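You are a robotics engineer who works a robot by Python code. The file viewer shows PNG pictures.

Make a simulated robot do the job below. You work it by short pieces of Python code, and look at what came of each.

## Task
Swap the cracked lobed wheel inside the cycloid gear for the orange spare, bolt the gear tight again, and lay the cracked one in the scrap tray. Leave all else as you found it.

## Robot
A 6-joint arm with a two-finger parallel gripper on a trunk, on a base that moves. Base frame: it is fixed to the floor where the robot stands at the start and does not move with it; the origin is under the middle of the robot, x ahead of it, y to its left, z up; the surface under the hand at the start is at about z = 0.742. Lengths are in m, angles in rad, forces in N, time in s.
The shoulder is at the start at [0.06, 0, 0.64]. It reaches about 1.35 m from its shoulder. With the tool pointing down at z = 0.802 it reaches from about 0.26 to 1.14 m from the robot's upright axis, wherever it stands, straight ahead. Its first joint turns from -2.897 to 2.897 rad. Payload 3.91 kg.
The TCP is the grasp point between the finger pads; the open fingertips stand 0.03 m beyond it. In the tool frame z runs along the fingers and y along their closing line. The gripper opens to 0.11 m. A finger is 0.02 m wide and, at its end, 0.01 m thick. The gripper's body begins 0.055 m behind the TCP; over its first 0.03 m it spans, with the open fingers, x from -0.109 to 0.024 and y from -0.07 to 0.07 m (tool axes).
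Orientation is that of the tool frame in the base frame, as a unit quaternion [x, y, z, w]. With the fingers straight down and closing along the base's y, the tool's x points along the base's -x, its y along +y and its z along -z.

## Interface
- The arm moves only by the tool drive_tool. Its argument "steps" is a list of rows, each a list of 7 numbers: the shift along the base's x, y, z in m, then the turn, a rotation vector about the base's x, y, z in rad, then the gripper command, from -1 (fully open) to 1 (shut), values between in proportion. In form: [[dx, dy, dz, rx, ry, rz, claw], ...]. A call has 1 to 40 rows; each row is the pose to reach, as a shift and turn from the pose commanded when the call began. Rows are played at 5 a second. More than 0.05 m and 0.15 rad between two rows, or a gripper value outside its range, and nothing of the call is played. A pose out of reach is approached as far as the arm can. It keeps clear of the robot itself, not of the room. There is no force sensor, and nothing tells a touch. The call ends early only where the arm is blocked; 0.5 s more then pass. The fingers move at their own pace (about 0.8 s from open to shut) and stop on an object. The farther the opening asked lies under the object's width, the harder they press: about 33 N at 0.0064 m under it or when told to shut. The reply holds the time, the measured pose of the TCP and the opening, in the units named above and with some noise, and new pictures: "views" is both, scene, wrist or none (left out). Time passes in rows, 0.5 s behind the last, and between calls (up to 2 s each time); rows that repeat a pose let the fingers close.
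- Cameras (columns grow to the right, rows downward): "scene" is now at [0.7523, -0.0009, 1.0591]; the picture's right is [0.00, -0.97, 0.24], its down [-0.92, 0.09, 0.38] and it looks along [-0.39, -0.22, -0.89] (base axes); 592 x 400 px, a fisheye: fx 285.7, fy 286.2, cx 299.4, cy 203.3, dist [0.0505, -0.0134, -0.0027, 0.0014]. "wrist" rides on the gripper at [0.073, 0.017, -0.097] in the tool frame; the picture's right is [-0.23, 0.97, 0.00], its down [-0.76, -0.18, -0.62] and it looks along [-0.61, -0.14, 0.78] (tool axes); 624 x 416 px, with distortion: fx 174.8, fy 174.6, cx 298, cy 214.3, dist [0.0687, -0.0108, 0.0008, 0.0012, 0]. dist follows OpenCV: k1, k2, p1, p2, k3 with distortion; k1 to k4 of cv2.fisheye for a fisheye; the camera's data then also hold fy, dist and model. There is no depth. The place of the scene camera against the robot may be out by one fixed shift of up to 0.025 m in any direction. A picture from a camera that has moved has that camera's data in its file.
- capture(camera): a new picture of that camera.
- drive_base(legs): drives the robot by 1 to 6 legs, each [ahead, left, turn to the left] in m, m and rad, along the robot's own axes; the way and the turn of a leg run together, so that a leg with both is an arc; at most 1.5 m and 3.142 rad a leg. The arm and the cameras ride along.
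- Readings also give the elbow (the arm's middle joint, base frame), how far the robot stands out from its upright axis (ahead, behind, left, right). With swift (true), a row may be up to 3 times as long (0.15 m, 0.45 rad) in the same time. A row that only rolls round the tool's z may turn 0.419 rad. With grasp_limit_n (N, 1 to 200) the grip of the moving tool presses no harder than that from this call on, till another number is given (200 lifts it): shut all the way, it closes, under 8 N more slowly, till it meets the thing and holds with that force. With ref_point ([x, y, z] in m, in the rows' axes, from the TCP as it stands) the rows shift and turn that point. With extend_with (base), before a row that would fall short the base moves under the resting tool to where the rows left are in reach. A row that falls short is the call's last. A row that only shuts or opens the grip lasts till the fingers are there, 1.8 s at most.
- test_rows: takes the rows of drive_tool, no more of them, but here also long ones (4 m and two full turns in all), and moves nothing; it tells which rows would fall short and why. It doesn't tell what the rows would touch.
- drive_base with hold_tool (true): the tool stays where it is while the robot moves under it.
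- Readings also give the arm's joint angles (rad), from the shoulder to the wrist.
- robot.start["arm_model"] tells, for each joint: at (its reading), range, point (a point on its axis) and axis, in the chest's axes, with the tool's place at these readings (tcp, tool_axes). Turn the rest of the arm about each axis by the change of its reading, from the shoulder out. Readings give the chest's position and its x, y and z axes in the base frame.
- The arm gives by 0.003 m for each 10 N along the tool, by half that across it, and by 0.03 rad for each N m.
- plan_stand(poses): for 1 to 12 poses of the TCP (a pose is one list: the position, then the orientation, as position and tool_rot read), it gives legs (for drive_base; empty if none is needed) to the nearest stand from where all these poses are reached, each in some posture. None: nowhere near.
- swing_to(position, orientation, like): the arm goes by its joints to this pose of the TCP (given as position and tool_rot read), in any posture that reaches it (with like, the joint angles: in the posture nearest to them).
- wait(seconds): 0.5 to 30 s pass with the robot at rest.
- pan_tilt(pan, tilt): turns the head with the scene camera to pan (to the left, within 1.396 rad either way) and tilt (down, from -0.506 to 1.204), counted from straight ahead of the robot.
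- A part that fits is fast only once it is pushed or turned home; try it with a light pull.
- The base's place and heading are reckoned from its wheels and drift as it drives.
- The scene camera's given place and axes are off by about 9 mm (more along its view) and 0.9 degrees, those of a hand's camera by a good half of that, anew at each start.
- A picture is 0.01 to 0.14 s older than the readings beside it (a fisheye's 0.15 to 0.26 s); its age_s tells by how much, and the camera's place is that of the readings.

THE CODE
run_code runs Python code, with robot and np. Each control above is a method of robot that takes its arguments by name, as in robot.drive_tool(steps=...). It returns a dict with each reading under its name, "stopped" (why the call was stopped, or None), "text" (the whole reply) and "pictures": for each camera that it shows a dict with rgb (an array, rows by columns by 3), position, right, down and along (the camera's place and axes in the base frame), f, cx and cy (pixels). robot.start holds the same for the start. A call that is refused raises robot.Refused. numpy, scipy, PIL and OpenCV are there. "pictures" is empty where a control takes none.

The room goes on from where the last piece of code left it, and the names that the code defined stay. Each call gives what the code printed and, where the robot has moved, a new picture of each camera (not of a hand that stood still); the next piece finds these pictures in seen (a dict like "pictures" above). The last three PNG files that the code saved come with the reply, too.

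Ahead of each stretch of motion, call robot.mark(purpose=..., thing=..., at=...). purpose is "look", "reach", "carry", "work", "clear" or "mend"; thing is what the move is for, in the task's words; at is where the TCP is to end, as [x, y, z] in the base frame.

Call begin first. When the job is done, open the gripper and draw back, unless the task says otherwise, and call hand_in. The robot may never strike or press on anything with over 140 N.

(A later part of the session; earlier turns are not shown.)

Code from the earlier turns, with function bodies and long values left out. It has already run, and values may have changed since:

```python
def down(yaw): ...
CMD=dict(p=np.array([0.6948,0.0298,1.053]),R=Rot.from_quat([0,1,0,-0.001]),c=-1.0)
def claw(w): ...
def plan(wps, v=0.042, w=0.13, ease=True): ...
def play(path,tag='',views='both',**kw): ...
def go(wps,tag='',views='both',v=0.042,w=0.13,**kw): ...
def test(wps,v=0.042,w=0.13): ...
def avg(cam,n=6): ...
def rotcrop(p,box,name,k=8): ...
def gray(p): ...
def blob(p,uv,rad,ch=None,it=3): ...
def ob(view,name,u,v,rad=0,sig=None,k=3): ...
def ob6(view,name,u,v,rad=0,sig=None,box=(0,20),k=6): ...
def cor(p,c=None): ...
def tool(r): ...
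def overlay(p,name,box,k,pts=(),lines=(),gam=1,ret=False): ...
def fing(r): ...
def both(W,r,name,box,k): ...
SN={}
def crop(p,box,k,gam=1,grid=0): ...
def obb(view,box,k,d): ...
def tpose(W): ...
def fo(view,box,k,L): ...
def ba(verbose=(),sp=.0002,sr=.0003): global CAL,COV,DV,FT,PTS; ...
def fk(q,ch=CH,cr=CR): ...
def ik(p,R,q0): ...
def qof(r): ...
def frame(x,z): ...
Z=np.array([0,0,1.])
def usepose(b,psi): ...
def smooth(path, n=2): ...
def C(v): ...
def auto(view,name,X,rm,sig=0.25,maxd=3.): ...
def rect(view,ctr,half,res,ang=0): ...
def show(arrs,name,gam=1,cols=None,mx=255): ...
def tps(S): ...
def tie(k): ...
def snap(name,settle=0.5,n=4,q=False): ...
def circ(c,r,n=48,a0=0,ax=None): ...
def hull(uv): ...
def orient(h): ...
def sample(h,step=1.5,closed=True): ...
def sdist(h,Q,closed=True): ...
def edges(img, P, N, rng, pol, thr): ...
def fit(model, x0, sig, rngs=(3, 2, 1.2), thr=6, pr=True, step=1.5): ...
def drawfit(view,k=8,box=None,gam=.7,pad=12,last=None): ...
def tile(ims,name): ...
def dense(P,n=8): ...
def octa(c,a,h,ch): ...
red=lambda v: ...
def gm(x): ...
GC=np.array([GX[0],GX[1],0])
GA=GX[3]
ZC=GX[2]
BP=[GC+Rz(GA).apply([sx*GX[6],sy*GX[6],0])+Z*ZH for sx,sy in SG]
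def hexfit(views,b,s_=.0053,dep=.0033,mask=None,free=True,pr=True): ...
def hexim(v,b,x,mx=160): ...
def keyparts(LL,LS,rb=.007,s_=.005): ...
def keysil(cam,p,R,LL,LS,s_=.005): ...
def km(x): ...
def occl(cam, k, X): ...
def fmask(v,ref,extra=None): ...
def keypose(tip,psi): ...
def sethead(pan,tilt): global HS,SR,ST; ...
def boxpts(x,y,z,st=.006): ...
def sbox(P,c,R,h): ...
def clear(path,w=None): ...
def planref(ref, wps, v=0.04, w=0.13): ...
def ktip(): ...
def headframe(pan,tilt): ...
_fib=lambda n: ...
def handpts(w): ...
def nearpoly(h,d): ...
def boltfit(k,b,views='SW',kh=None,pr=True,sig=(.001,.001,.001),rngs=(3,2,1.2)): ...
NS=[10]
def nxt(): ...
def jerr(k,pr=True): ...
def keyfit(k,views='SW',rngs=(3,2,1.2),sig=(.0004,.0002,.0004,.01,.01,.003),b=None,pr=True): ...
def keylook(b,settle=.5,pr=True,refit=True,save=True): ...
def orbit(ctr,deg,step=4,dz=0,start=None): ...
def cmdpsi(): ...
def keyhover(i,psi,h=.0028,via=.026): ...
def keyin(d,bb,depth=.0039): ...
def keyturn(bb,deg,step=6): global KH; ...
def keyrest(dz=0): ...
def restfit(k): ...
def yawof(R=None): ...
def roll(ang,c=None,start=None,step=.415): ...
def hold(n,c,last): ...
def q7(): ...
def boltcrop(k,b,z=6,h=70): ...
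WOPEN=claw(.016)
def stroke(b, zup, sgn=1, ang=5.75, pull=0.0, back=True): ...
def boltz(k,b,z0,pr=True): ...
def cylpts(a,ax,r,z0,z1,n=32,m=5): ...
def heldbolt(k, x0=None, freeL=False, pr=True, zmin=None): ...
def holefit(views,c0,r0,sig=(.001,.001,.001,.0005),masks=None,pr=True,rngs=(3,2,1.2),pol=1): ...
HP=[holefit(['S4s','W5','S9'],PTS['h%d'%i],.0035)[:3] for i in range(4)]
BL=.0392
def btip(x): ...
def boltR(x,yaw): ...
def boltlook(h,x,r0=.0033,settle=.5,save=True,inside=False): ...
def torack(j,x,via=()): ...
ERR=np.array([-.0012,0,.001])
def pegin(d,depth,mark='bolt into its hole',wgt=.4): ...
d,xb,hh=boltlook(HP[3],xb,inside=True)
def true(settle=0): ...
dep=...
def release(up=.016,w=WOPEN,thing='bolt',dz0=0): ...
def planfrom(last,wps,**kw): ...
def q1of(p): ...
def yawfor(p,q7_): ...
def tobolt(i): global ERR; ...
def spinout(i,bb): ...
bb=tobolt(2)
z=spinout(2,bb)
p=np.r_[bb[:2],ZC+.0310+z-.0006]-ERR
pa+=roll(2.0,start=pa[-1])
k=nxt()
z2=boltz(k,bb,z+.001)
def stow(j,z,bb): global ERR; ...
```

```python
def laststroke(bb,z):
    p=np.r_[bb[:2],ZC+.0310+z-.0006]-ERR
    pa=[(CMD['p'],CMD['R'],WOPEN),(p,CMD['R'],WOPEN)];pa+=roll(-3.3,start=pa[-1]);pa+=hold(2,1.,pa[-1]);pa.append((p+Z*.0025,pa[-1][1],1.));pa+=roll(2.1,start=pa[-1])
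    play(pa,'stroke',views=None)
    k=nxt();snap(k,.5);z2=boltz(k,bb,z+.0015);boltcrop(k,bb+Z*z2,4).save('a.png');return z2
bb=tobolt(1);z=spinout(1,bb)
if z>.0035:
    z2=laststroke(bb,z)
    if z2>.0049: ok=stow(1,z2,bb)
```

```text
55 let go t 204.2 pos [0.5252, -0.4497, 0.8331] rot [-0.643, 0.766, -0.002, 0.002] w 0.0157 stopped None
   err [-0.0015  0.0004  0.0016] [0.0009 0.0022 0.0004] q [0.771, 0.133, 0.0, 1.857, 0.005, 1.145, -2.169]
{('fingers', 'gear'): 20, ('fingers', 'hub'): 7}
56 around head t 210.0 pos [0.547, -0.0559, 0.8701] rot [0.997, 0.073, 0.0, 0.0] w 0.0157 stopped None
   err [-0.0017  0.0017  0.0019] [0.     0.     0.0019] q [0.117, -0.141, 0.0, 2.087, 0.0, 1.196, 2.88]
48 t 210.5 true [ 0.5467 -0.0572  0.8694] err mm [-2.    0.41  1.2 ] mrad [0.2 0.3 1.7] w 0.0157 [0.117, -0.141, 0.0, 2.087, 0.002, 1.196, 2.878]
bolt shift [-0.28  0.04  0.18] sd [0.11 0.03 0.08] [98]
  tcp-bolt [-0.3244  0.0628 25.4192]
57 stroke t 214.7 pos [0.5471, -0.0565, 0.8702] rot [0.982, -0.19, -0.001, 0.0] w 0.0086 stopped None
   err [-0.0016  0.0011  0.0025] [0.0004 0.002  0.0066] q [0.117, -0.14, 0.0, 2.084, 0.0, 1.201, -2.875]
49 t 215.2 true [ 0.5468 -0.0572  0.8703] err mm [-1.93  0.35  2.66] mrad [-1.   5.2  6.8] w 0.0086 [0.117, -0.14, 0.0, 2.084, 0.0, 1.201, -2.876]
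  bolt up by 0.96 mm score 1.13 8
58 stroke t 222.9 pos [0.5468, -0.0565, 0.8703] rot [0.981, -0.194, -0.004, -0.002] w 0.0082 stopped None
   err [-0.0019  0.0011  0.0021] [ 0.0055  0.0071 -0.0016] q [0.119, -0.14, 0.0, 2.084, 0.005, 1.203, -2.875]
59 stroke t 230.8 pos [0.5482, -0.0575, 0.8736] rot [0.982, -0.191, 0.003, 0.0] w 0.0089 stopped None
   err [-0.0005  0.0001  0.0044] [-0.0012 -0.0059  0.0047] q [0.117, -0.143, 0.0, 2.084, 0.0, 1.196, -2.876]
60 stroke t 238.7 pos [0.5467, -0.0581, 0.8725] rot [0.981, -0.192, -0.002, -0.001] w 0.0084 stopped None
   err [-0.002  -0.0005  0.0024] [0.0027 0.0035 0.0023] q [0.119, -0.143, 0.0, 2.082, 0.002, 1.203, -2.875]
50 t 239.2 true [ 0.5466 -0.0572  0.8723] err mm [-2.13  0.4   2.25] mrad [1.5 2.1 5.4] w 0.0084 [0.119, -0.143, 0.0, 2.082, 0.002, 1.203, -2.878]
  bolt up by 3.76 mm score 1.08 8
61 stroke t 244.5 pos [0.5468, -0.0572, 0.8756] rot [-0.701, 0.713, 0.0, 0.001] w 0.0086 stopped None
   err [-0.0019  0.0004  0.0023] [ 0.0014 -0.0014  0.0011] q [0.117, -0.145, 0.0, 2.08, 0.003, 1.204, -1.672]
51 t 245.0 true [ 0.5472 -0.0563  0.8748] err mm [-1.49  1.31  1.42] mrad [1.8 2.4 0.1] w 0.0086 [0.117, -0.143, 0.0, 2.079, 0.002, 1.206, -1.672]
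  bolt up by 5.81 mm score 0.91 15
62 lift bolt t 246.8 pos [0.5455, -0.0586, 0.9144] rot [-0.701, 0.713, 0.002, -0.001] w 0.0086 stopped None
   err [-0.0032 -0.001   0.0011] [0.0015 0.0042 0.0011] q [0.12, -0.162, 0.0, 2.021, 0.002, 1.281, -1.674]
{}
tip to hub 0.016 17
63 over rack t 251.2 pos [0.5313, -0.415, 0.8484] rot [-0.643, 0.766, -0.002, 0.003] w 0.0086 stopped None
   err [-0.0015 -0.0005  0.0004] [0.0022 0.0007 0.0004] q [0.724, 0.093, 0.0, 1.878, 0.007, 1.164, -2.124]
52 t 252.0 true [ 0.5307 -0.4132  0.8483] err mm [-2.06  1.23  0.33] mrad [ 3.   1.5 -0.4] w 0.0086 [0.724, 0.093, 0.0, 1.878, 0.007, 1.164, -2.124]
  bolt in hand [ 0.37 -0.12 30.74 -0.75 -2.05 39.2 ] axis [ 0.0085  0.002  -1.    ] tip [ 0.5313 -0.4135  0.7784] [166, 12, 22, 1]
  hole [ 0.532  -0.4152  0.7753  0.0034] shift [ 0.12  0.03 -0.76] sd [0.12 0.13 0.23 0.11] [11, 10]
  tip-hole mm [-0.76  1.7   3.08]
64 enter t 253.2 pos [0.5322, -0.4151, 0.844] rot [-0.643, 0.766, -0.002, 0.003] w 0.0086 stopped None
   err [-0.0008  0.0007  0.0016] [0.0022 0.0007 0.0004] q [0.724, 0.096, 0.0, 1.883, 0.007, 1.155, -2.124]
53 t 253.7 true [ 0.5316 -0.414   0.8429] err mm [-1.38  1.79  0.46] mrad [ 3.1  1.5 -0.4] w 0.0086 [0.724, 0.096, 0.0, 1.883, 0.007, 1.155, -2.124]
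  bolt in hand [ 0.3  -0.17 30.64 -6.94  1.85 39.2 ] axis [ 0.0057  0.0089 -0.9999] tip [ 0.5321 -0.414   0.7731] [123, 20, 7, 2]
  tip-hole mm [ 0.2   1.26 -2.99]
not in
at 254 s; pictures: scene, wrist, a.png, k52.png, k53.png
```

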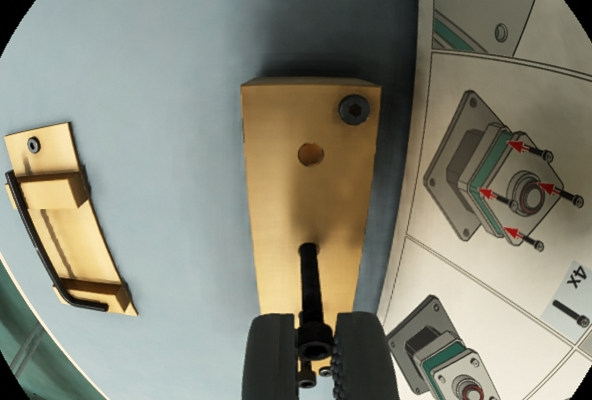

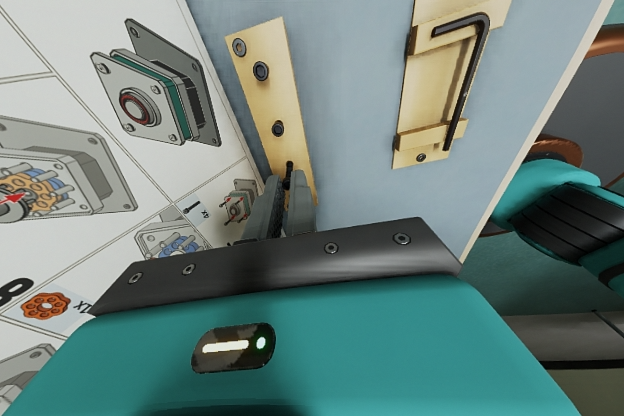

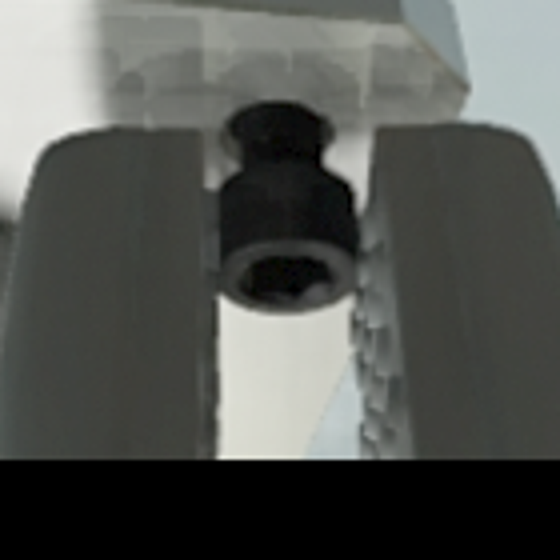

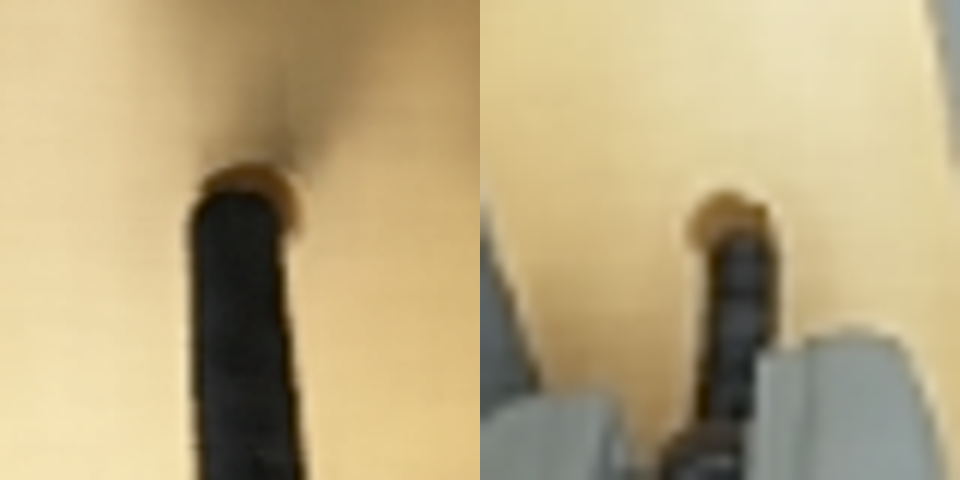

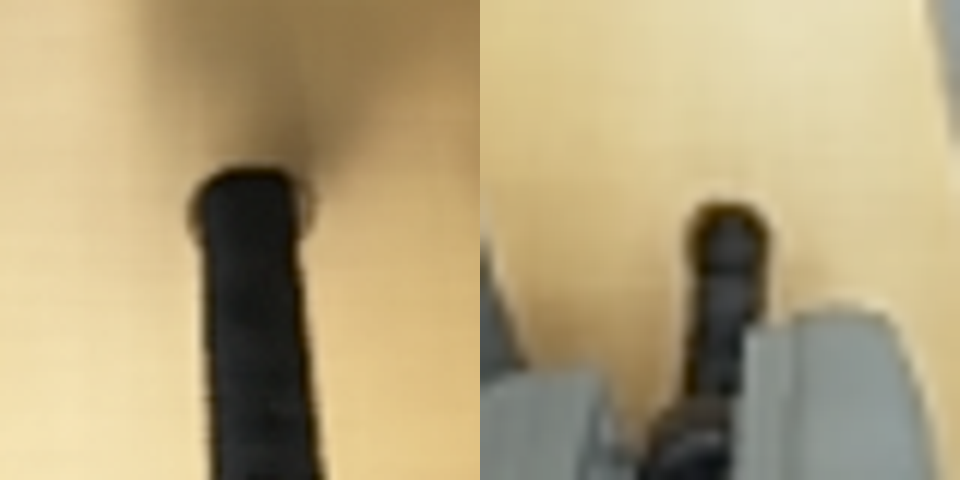

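```python
robot.mark(purpose='carry',thing='bolt into the rack',at=list(CMD['p']-Z*.026))
go([(CMD['p']+[0,-.0006,-.0258],None,None,.007)],'down',views=None);print(true()[0]-CMD['p'])
import inspect
def stow(j,z,bb):
    global ERR
    k=str(NS[0]);p,R=SN[k]['p'],SN[k]['R'];a=R.inv().apply(np.r_[bb[:2],ZC+z]-p);x=np.r_[np.clip(a[0],-.0015,.0015),-.0001,a[2],0,.004,BL]
    robot.mark(purpose='carry',thing='bolt to the rack',at=list(HP[j]+Z*.04))
    p0=CMD['p'].copy();go([(p0+Z*.008,None,None,.008),(p0+Z*.04,None,None,.016)],'lift bolt',views=None)
    ERR=np.array([-.0014,.0009,.0009])
    d,x,hh=torack(j,x);d=d+hh-HP[j]
    if np.hypot(*d[:2])>.003: print('far off');return False
    pegin(d,.003);d,x,hh=boltlook(HP[j],x,inside=True)
    if d[2]>-.002 or np.hypot(*d[:2])>.0016: print('not in');return False
    e=SN[str(NS[0])]['p']-CMD['p']
    go([(CMD['p']-Z*(.0285+d[2]-.5*(e[2]-ERR[2])),None,None,.007)],'down',views=None);print(true()[0]-CMD['p'])
    return True
bb=tobolt(0);z=spinout(0,bb)
if z>.0035:
    z2=laststroke(bb,z)
    if z2>.0049: ok=stow(0,z2,bb)
```

```text
65 down t 254.9 pos [0.5318, -0.4159, 0.8184] rot [-0.643, 0.766, -0.002, 0.003] w 0.0086 stopped None
   err [-0.0012  0.0005  0.0018] [0.0022 0.0007 0.0004] q [0.724, 0.113, 0.0, 1.911, 0.007, 1.11, -2.124]
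[-0.0008  0.0014  0.0009]
66 let go t 256.2 pos [0.5316, -0.4168, 0.8355] rot [-0.643, 0.766, -0.002, 0.003] w 0.0156 stopped None
   err [-0.0014 -0.0004  0.0019] [0.0022 0.0007 0.0004] q [0.728, 0.105, 0.0, 1.888, 0.007, 1.141, -2.126]
{('fingers', 'gear'): 15, ('fingers', 'hub'): 15}
67 around head t 262.2 pos [0.5355, -0.1236, 0.87] rot [1.0, 0.003, -0.001, 0.0] w 0.0156 stopped None
   err [-0.0016  0.0001  0.0018] [-0.      0.002  -0.0019] q [0.253, -0.14, 0.0, 2.086, 0.0, 1.197, 2.882]
54 t 262.7 true [ 0.5347 -0.123   0.8698] err mm [-2.45  0.72  1.56] mrad [ 0.1  3.4 -0. ] w 0.0156 [0.253, -0.14, 0.0, 2.084, 0.0, 1.199, 2.88]
bolt shift [-0.22  0.21  0.27] sd [0.1  0.04 0.08] [96]
  tcp-bolt [-0.8346  0.2019 25.6896]
68 stroke t 266.9 pos [0.5363, -0.1234, 0.8703] rot [0.966, -0.26, -0.003, -0.001] w 0.0087 stopped None
   err [-0.0011  0.0003  0.0028] [ 0.0035  0.0053 -0.0005] q [0.255, -0.138, 0.0, 2.082, 0.003, 1.203, -2.871]
55 t 267.4 true [ 0.5349 -0.123   0.8706] err mm [-2.57  0.69  3.15] mrad [ 3.4  5.5 -0.3] w 0.0087 [0.255, -0.138, 0.0, 2.082, 0.003, 1.203, -2.873]
  bolt up by 1.06 mm score 0.95 10
69 stroke t 275.3 pos [0.5364, -0.1231, 0.8708] rot [0.966, -0.257, -0.001, 0.0] w 0.0082 stopped None
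   err [-0.001   0.0006  0.0026] [0.0005 0.0019 0.0053] q [0.255, -0.14, 0.0, 2.082, 0.0, 1.199, -2.875]
70 stroke t 283.0 pos [0.5362, -0.1229, 0.8711] rot [0.966, -0.259, 0.0, 0.001] w 0.0087 stopped None
   err [-0.0012  0.0008  0.002 ] [-0.0019  0.0005  0.0014] q [0.255, -0.141, 0.0, 2.082, 0.0, 1.197, -2.873]
71 stroke t 290.7 pos [0.5369, -0.1242, 0.8731] rot [0.966, -0.258, -0.001, 0.0] w 0.0084 stopped None
   err [-0.0005 -0.0005  0.0031] [0.0005 0.0019 0.0033] q [0.253, -0.14, 0.0, 2.079, -0.002, 1.203, -2.875]
56 t 291.2 true [ 0.5358 -0.1236  0.8725] err mm [-1.6   0.13  2.5 ] mrad [-2.6  2.7  6.6] w 0.0084 [0.253, -0.14, 0.0, 2.079, -0.002, 1.203, -2.876]
  bolt up by 3.81 mm score 0.88 9
72 stroke t 296.8 pos [0.5353, -0.1238, 0.8748] rot [-0.651, 0.759, 0.001, 0.0] w 0.0085 stopped None
   err [-0.0021 -0.0001  0.0016] [0.0015 0.0013 0.0016] q [0.255, -0.141, 0.0, 2.079, 0.003, 1.206, -1.674]
57 t 297.3 true [ 0.5356 -0.123   0.874 ] err mm [-1.89  0.74  0.75] mrad [4.5 2.4 0. ] w 0.0085 [0.257, -0.141, 0.0, 2.079, 0.005, 1.206, -1.676]
  bolt up by 5.46 mm score 0.91 15
73 lift bolt t 298.5 pos [0.537, -0.1245, 0.9146] rot [-0.65, 0.76, 0.002, 0.0] w 0.0085 stopped None
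   err [-0.0004 -0.0008  0.0014] [ 0.003   0.0026 -0.0012] q [0.257, -0.157, 0.0, 2.018, 0.002, 1.281, -1.672]
{}
tip to hub 0.022 14
74 over rack t 302.3 pos [0.5378, -0.3801, 0.8483] rot [-0.643, 0.766, 0.0, 0.002] w 0.0085 stopped None
   err [-0.0016  0.0003  0.0009] [0.0033 0.0009 0.0004] q [0.677, 0.068, 0.0, 1.908, 0.005, 1.162, -2.077]
58 t 303.1 true [ 0.5372 -0.3805  0.8484] err mm [-2.21 -0.05  0.98] mrad [2.9 1.7 2. ] w 0.0085 [0.675, 0.066, 0.0, 1.908, 0.005, 1.164, -2.077]
  bolt in hand [ -0.02  -0.05  30.48 -10.29   9.92  39.2 ] axis [-0.0058  0.014  -0.9999] tip [ 0.5371 -0.3798  0.7787] [156, 14, 18, 1]
  hole [ 0.5382 -0.3796  0.7764  0.0039] shift [0.04 0.27 0.4 ] sd [0.04 0.1  0.16 0.03] [36, 9]
  tip-hole mm [-1.12 -0.19  2.37]
75 enter t 304.2 pos [0.5381, -0.3808, 0.8444] rot [-0.643, 0.766, 0.0, 0.002] w 0.0085 stopped None
   err [-0.002   0.0001  0.0027] [0.0033 0.0009 0.0004] q [0.674, 0.072, 0.0, 1.913, 0.005, 1.154, -2.075]
59 t 304.7 true [ 0.5384 -0.3799  0.8432] err mm [-1.76  1.01  1.52] mrad [2.9 1.7 2. ] w 0.0085 [0.674, 0.072, 0.0, 1.913, 0.005, 1.154, -2.075]
  bolt in hand [-0.52 -0.01 30.19 -0.15 10.21 39.2 ] axis [-0.0078  0.0041 -1.    ] tip [ 0.5382 -0.3791  0.7738] [106, 21, 7, 1]
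  tip-hole mm [ 0.09  0.78 -2.14]
76 down t 305.9 pos [0.5378, -0.3808, 0.8168] rot [-0.643, 0.766, 0.0, 0.002] w 0.0085 stopped None
   err [-0.0023  0.0001  0.0012] [0.0033 0.0009 0.0004] q [0.675, 0.086, 0.0, 1.946, 0.005, 1.107, -2.075]
[-0.0022  0.001   0.0012]
at 306 s; pictures: scene, wrist, a.png, k58.png, k59.png
```

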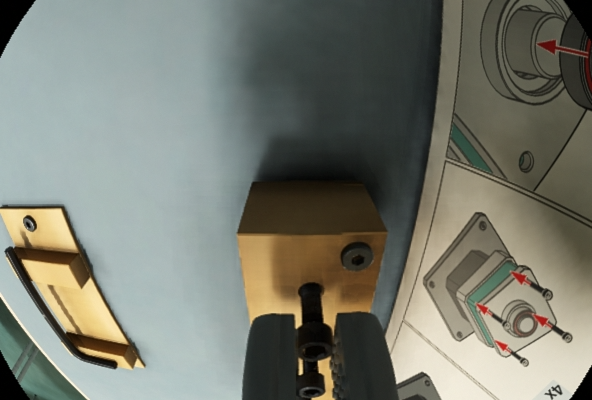

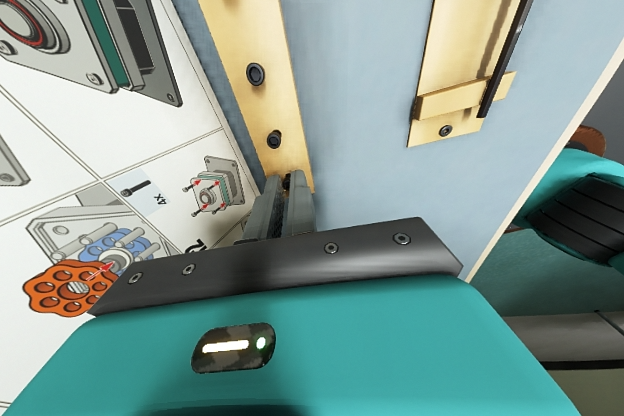

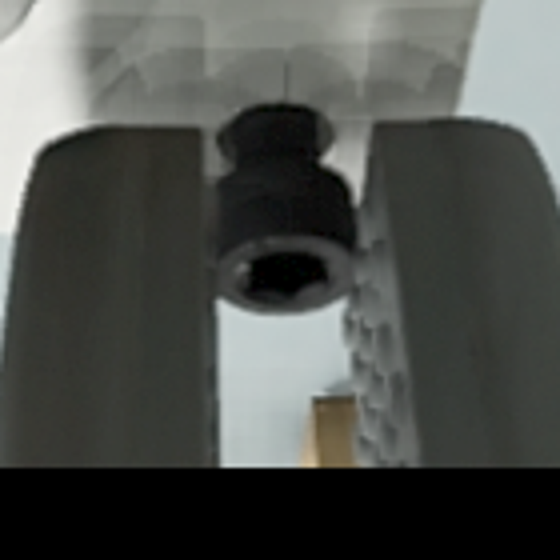

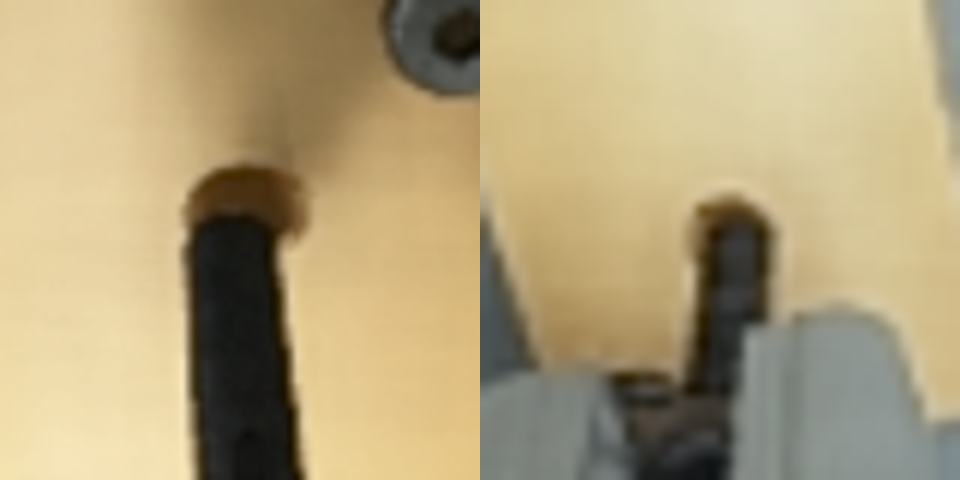

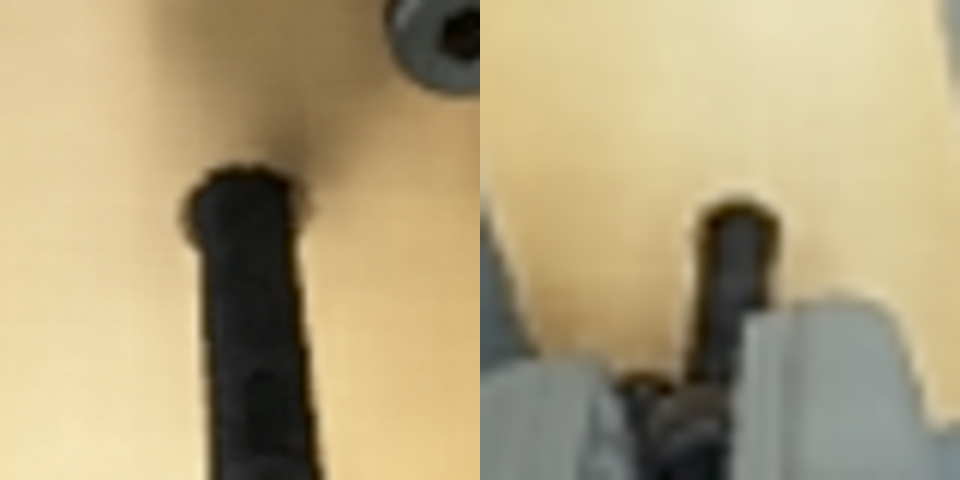

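```python
G=lambda z:GC+Z*z
def cyl(c,r,z0,z1): return np.r_[circ(np.r_[c[:2],z0],r,72),circ(np.r_[c[:2],z1],r,72)]
L=[]
def loop(P,col): L.append((np.vstack([P,P[:1]]),col))
loop(octa(G(ZC),GA,.0457,.0062),'red');loop(octa(G(ZC-.007),GA,.0457,.0062),'red')
loop(circ(G(ZC),.0215),'yellow');loop(circ(G(ZC+.009),.0215),'yellow');loop(circ(G(.856),.0185),'cyan');loop(circ(G(ZC+.009),.0185),'cyan')
loop(octa(G(.806),GA,.0457,.0062),'magenta');loop(octa(G(.806),GA,.041,.005),'lime')
overlay(C('S28'),'a.png',(70,60,400,400),5,lines=L,gam=.6)
overlay(C('S23'),'b.png',(80,0,460,330),5,lines=L,gam=.6)
```

```text
at 306 s; pictures: a.png, b.png
```

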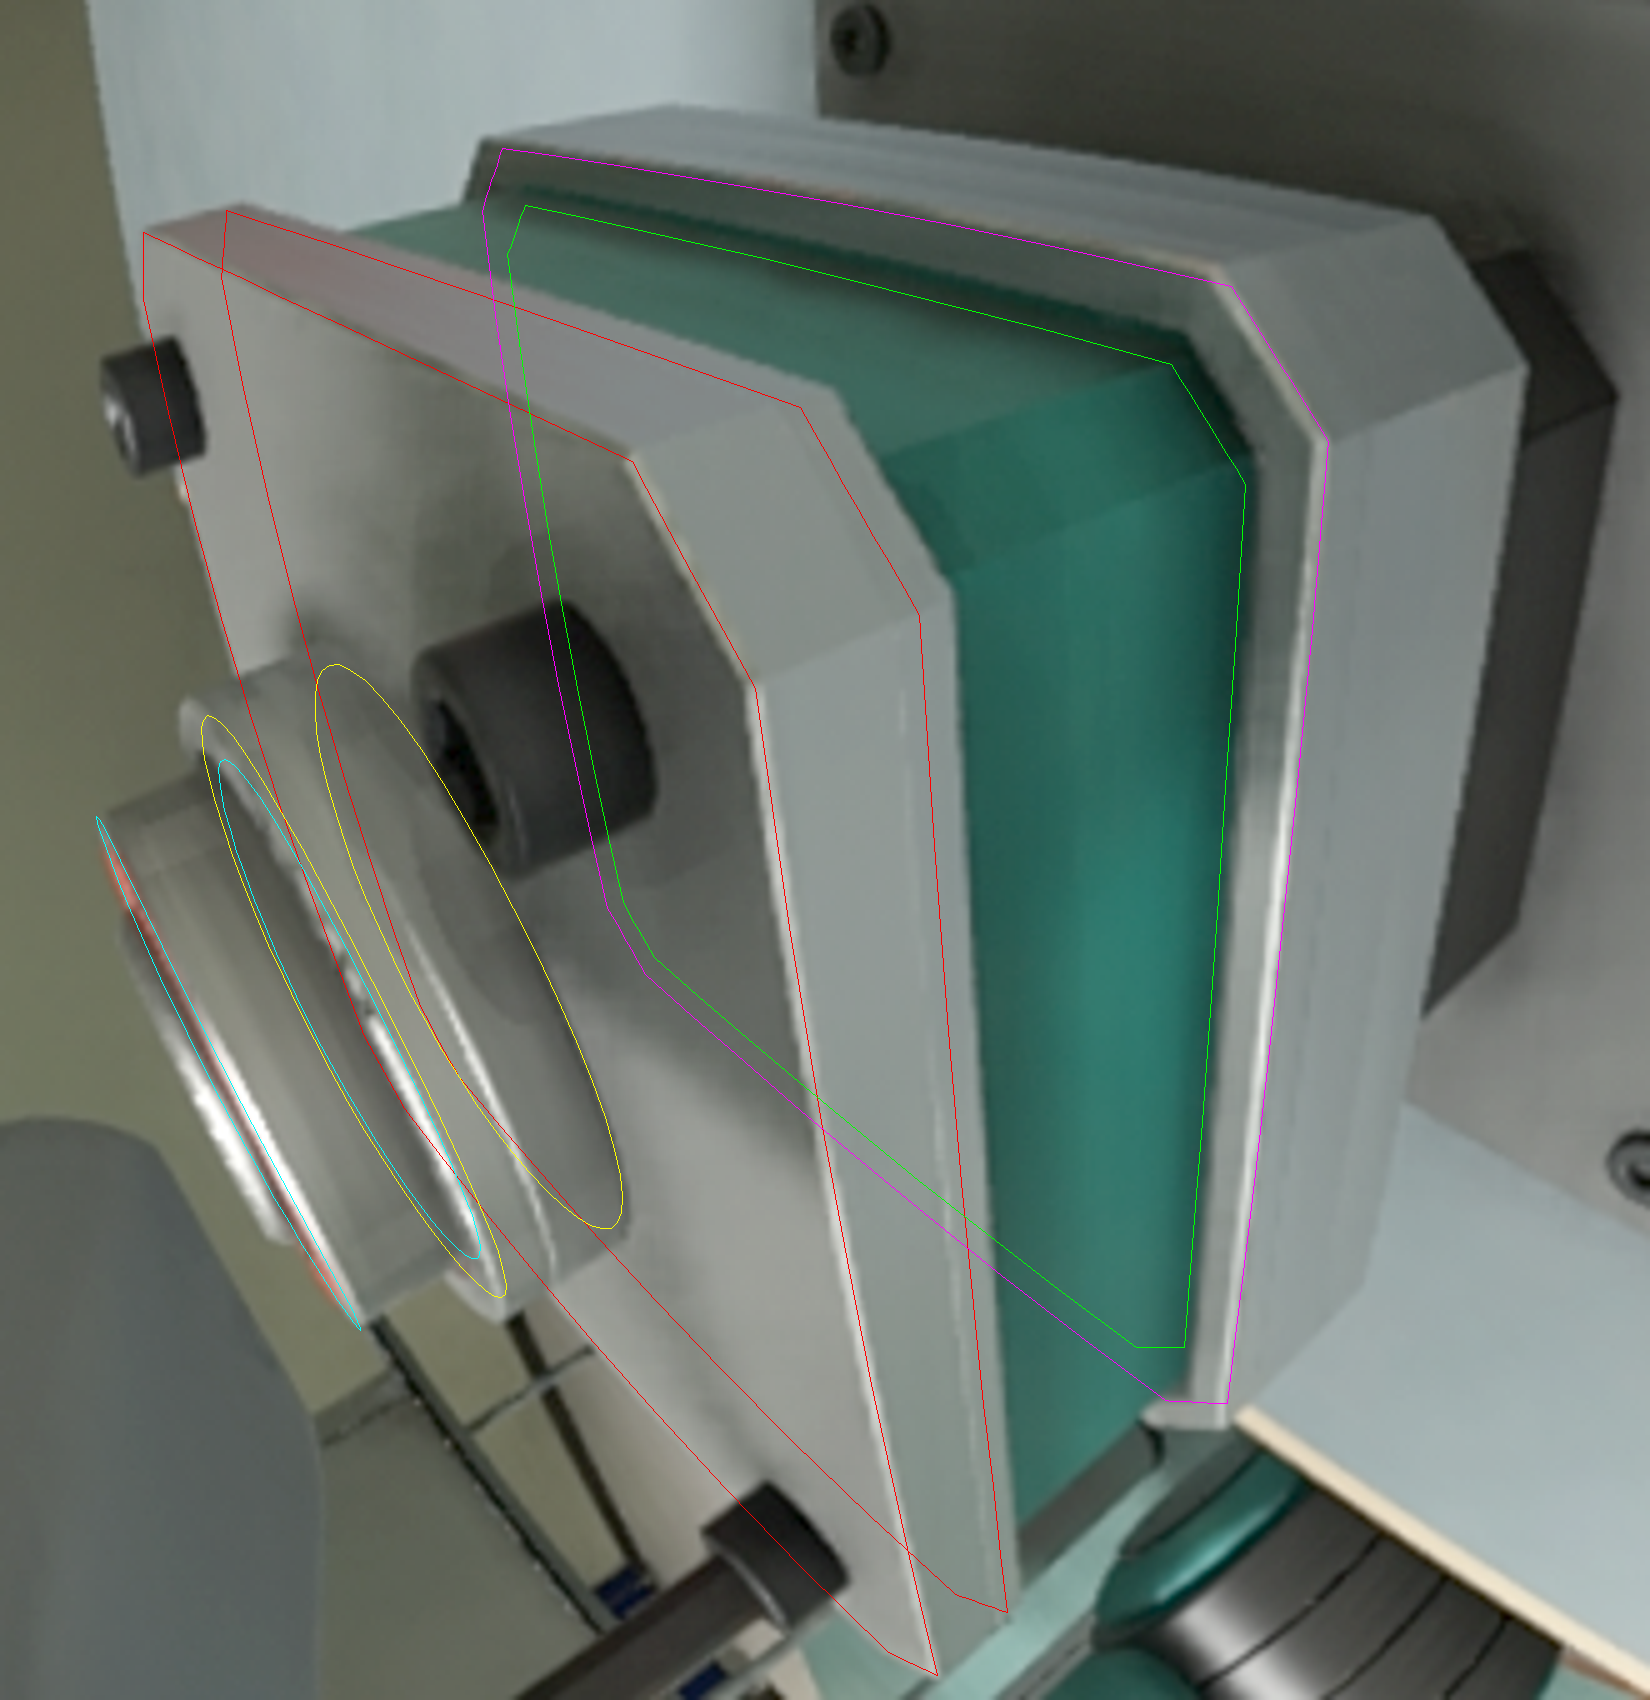

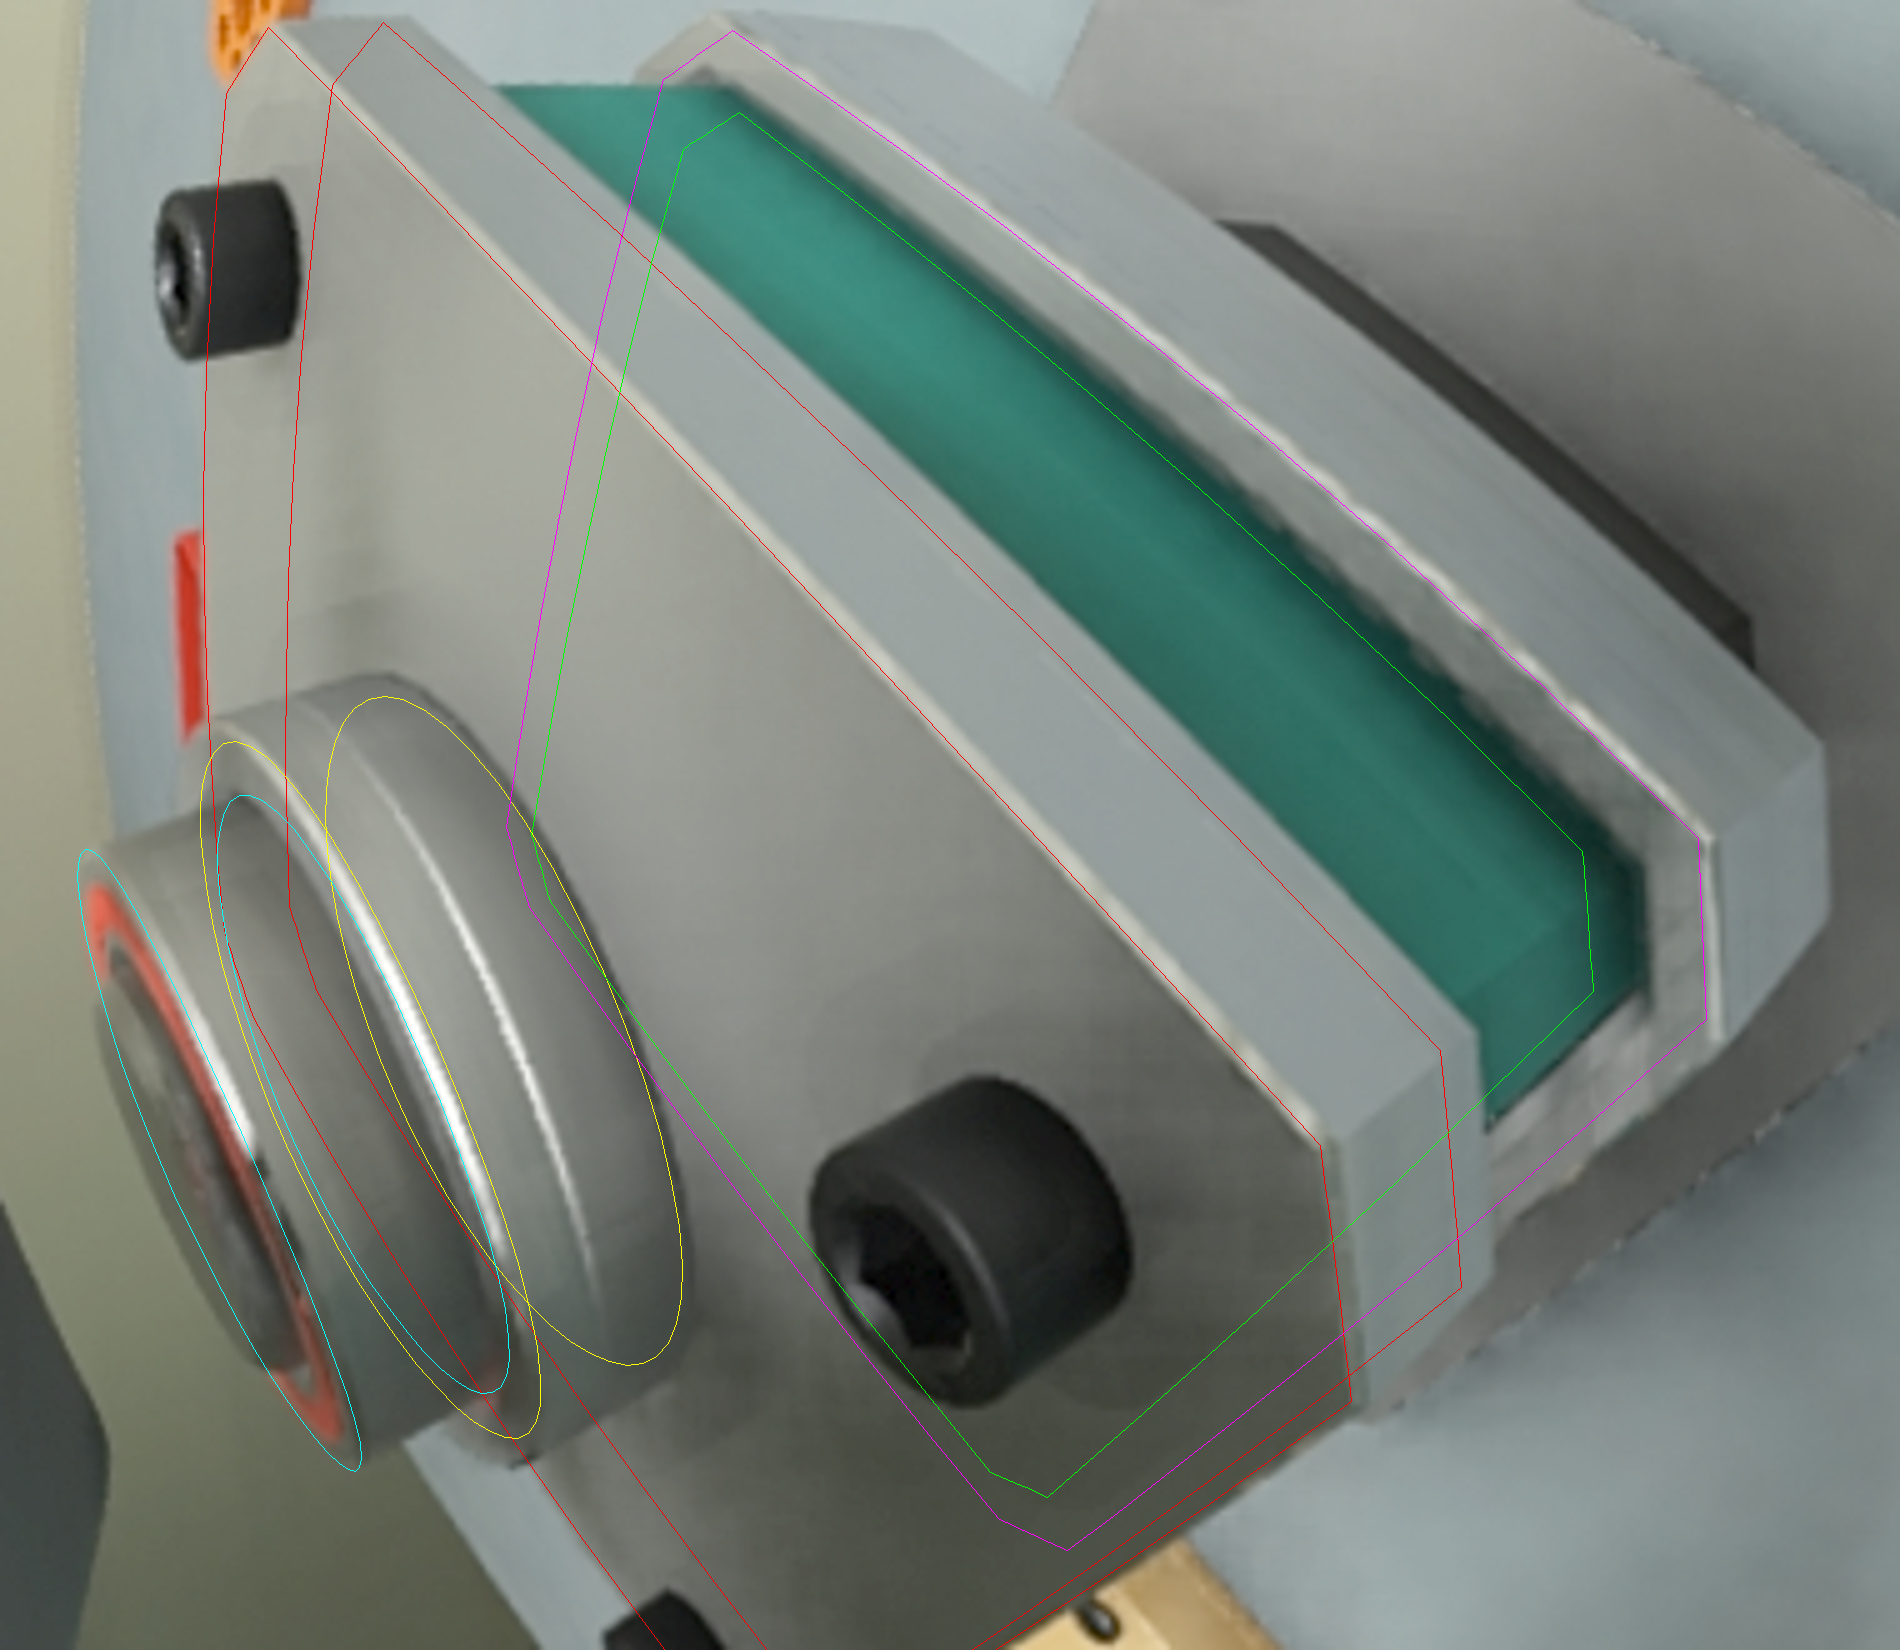

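```python
RY=down(GA);ERR=np.array([-.0015,.0003,.0011])
pa=release(dz0=.0005);play(pa,'let go',views=None)
pb=G(.8785)-ERR;cur=CMD['p']
wp=[(cur+[-.01,.05,.06],down(np.radians(55)),None,.03,.147),(pb+[0,-.03,.03],down(np.radians(0)),claw(.052),.04,.147),(pb+Z*.014,RY,None,.015),(pb,RY,None,.005)]
pa=smooth(plan(wp),1);clear(pa[:-3])
robot.mark(purpose='reach',thing='bearing',at=list(pb))
play(pa,'at bearing',views=None)
k=nxt();S,W=snap(k,.5);print(SN[k]['p']-G(0))
crop(S,(100,50,550,400),4,.7).save('a.png')
```

```text
77 let go t 307.5 pos [0.5385, -0.382, 0.8326] rot [-0.644, 0.765, 0.002, 0.003] w 0.0164 stopped None
   err [-0.0016 -0.0011  0.0005] [0.0076 0.0019 0.0032] q [0.675, 0.077, 0.0, 1.927, 0.005, 1.136, -2.077]
{('fingers', 'gear'): 18, ('fingers', 'hub'): 7}
78 at bearing t 311.8 pos [0.5096, -0.0849, 0.8793] rot [0.085, 0.996, 0.0, -0.001] w 0.0527 stopped None
   err [-0.0003 -0.      0.0019] [0.0002 0.002  0.0024] q [0.187, -0.204, 0.0, 2.124, -0.002, 1.222, -0.014]
60 t 312.3 true [ 0.5092 -0.0849  0.8792] err mm [-0.72 -0.03  1.83] mrad [-1.3  2.5  1.1] w 0.0527 [0.187, -0.204, 0.0, 2.124, -0.003, 1.222, -0.014]
[ 0.0008 -0.0003  0.8792]
at 312 s; pictures: scene, wrist, a.png
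```

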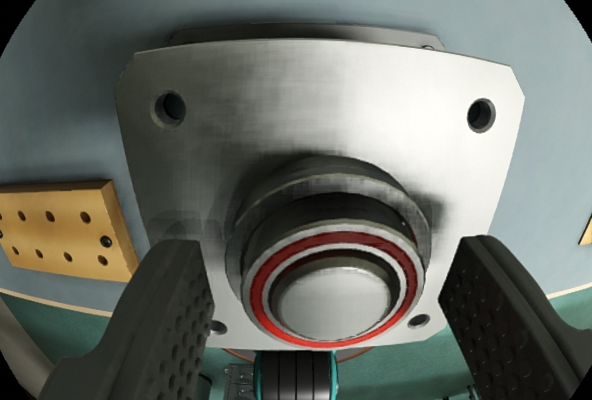

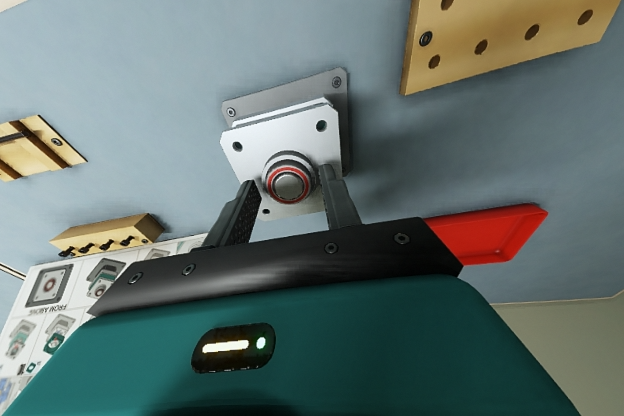

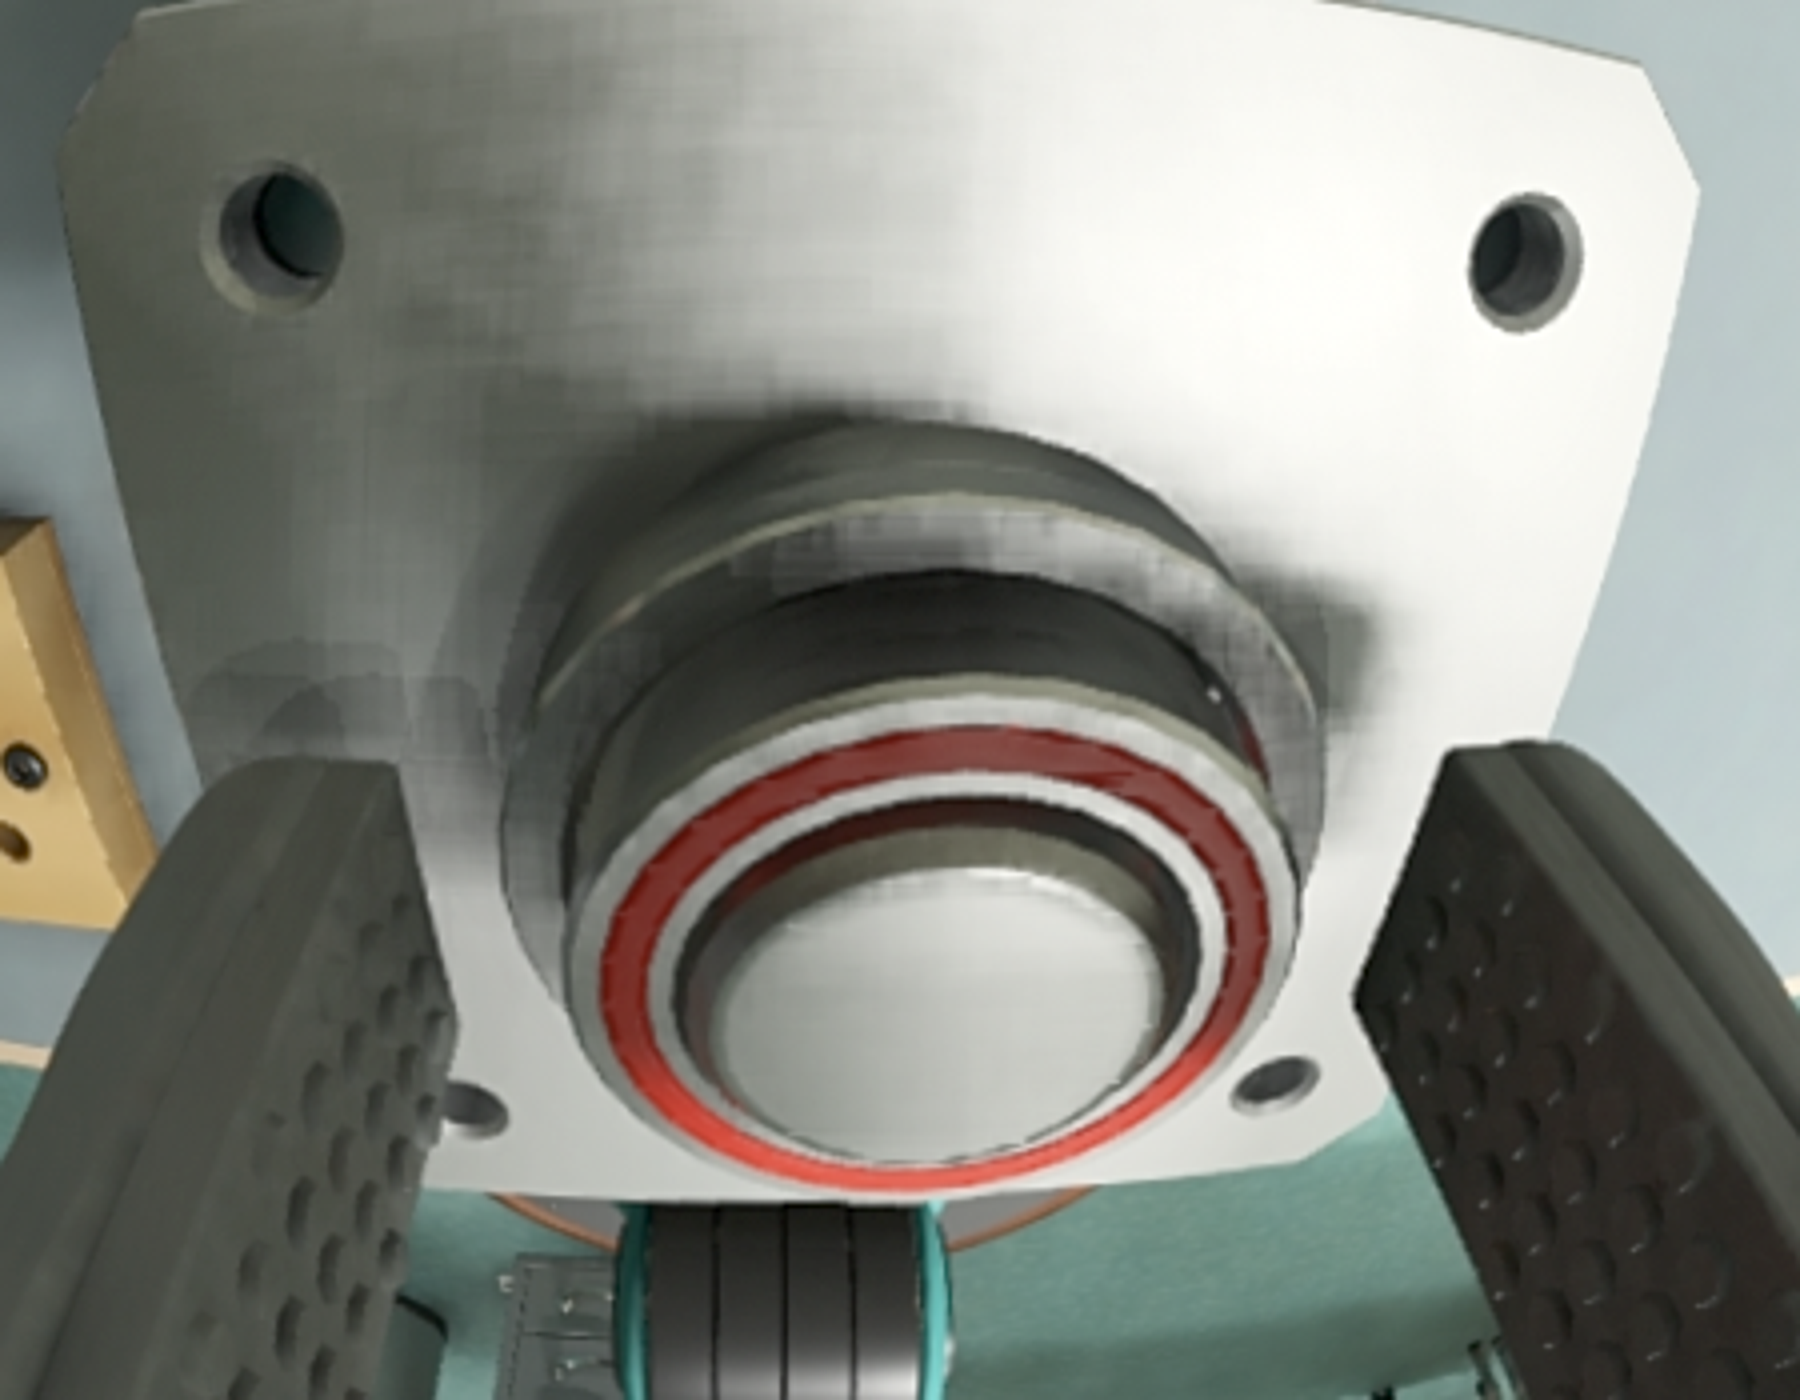

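```python
K_ASM=str(NS[0])
p1=CMD['p']+[-.0005,.0001,-.0006]
robot.mark(purpose='work',thing='pull the bearing off',at=list(p1+Z*.008))
go([(p1,None,None),(None,None,1.),(None,None,1.),(p1+Z*.008,None,None,.002)],'pull bearing',views=None)
k=nxt();S,W=snap(k,.5)
crop(S,(100,50,550,400),3,.7).save('a.png')
```

```text
79 pull bearing t 314.3 pos [0.5094, -0.0833, 0.8875] rot [0.086, 0.996, -0.001, 0.001] w 0.0357 stopped None
   err [-0.      0.0015  0.0027] [-0.0022 -0.0018  0.0004] q [0.187, -0.209, 0.0, 2.115, -0.002, 1.232, -0.014]
61 t 314.8 true [ 0.5089 -0.0847  0.8862] err mm [-0.5   0.07  1.39] mrad [-1.3 -0.7  1.1] w 0.0357 [0.187, -0.209, 0.0, 2.115, -0.002, 1.232, -0.014]
at 315 s; pictures: scene, wrist, a.png
```

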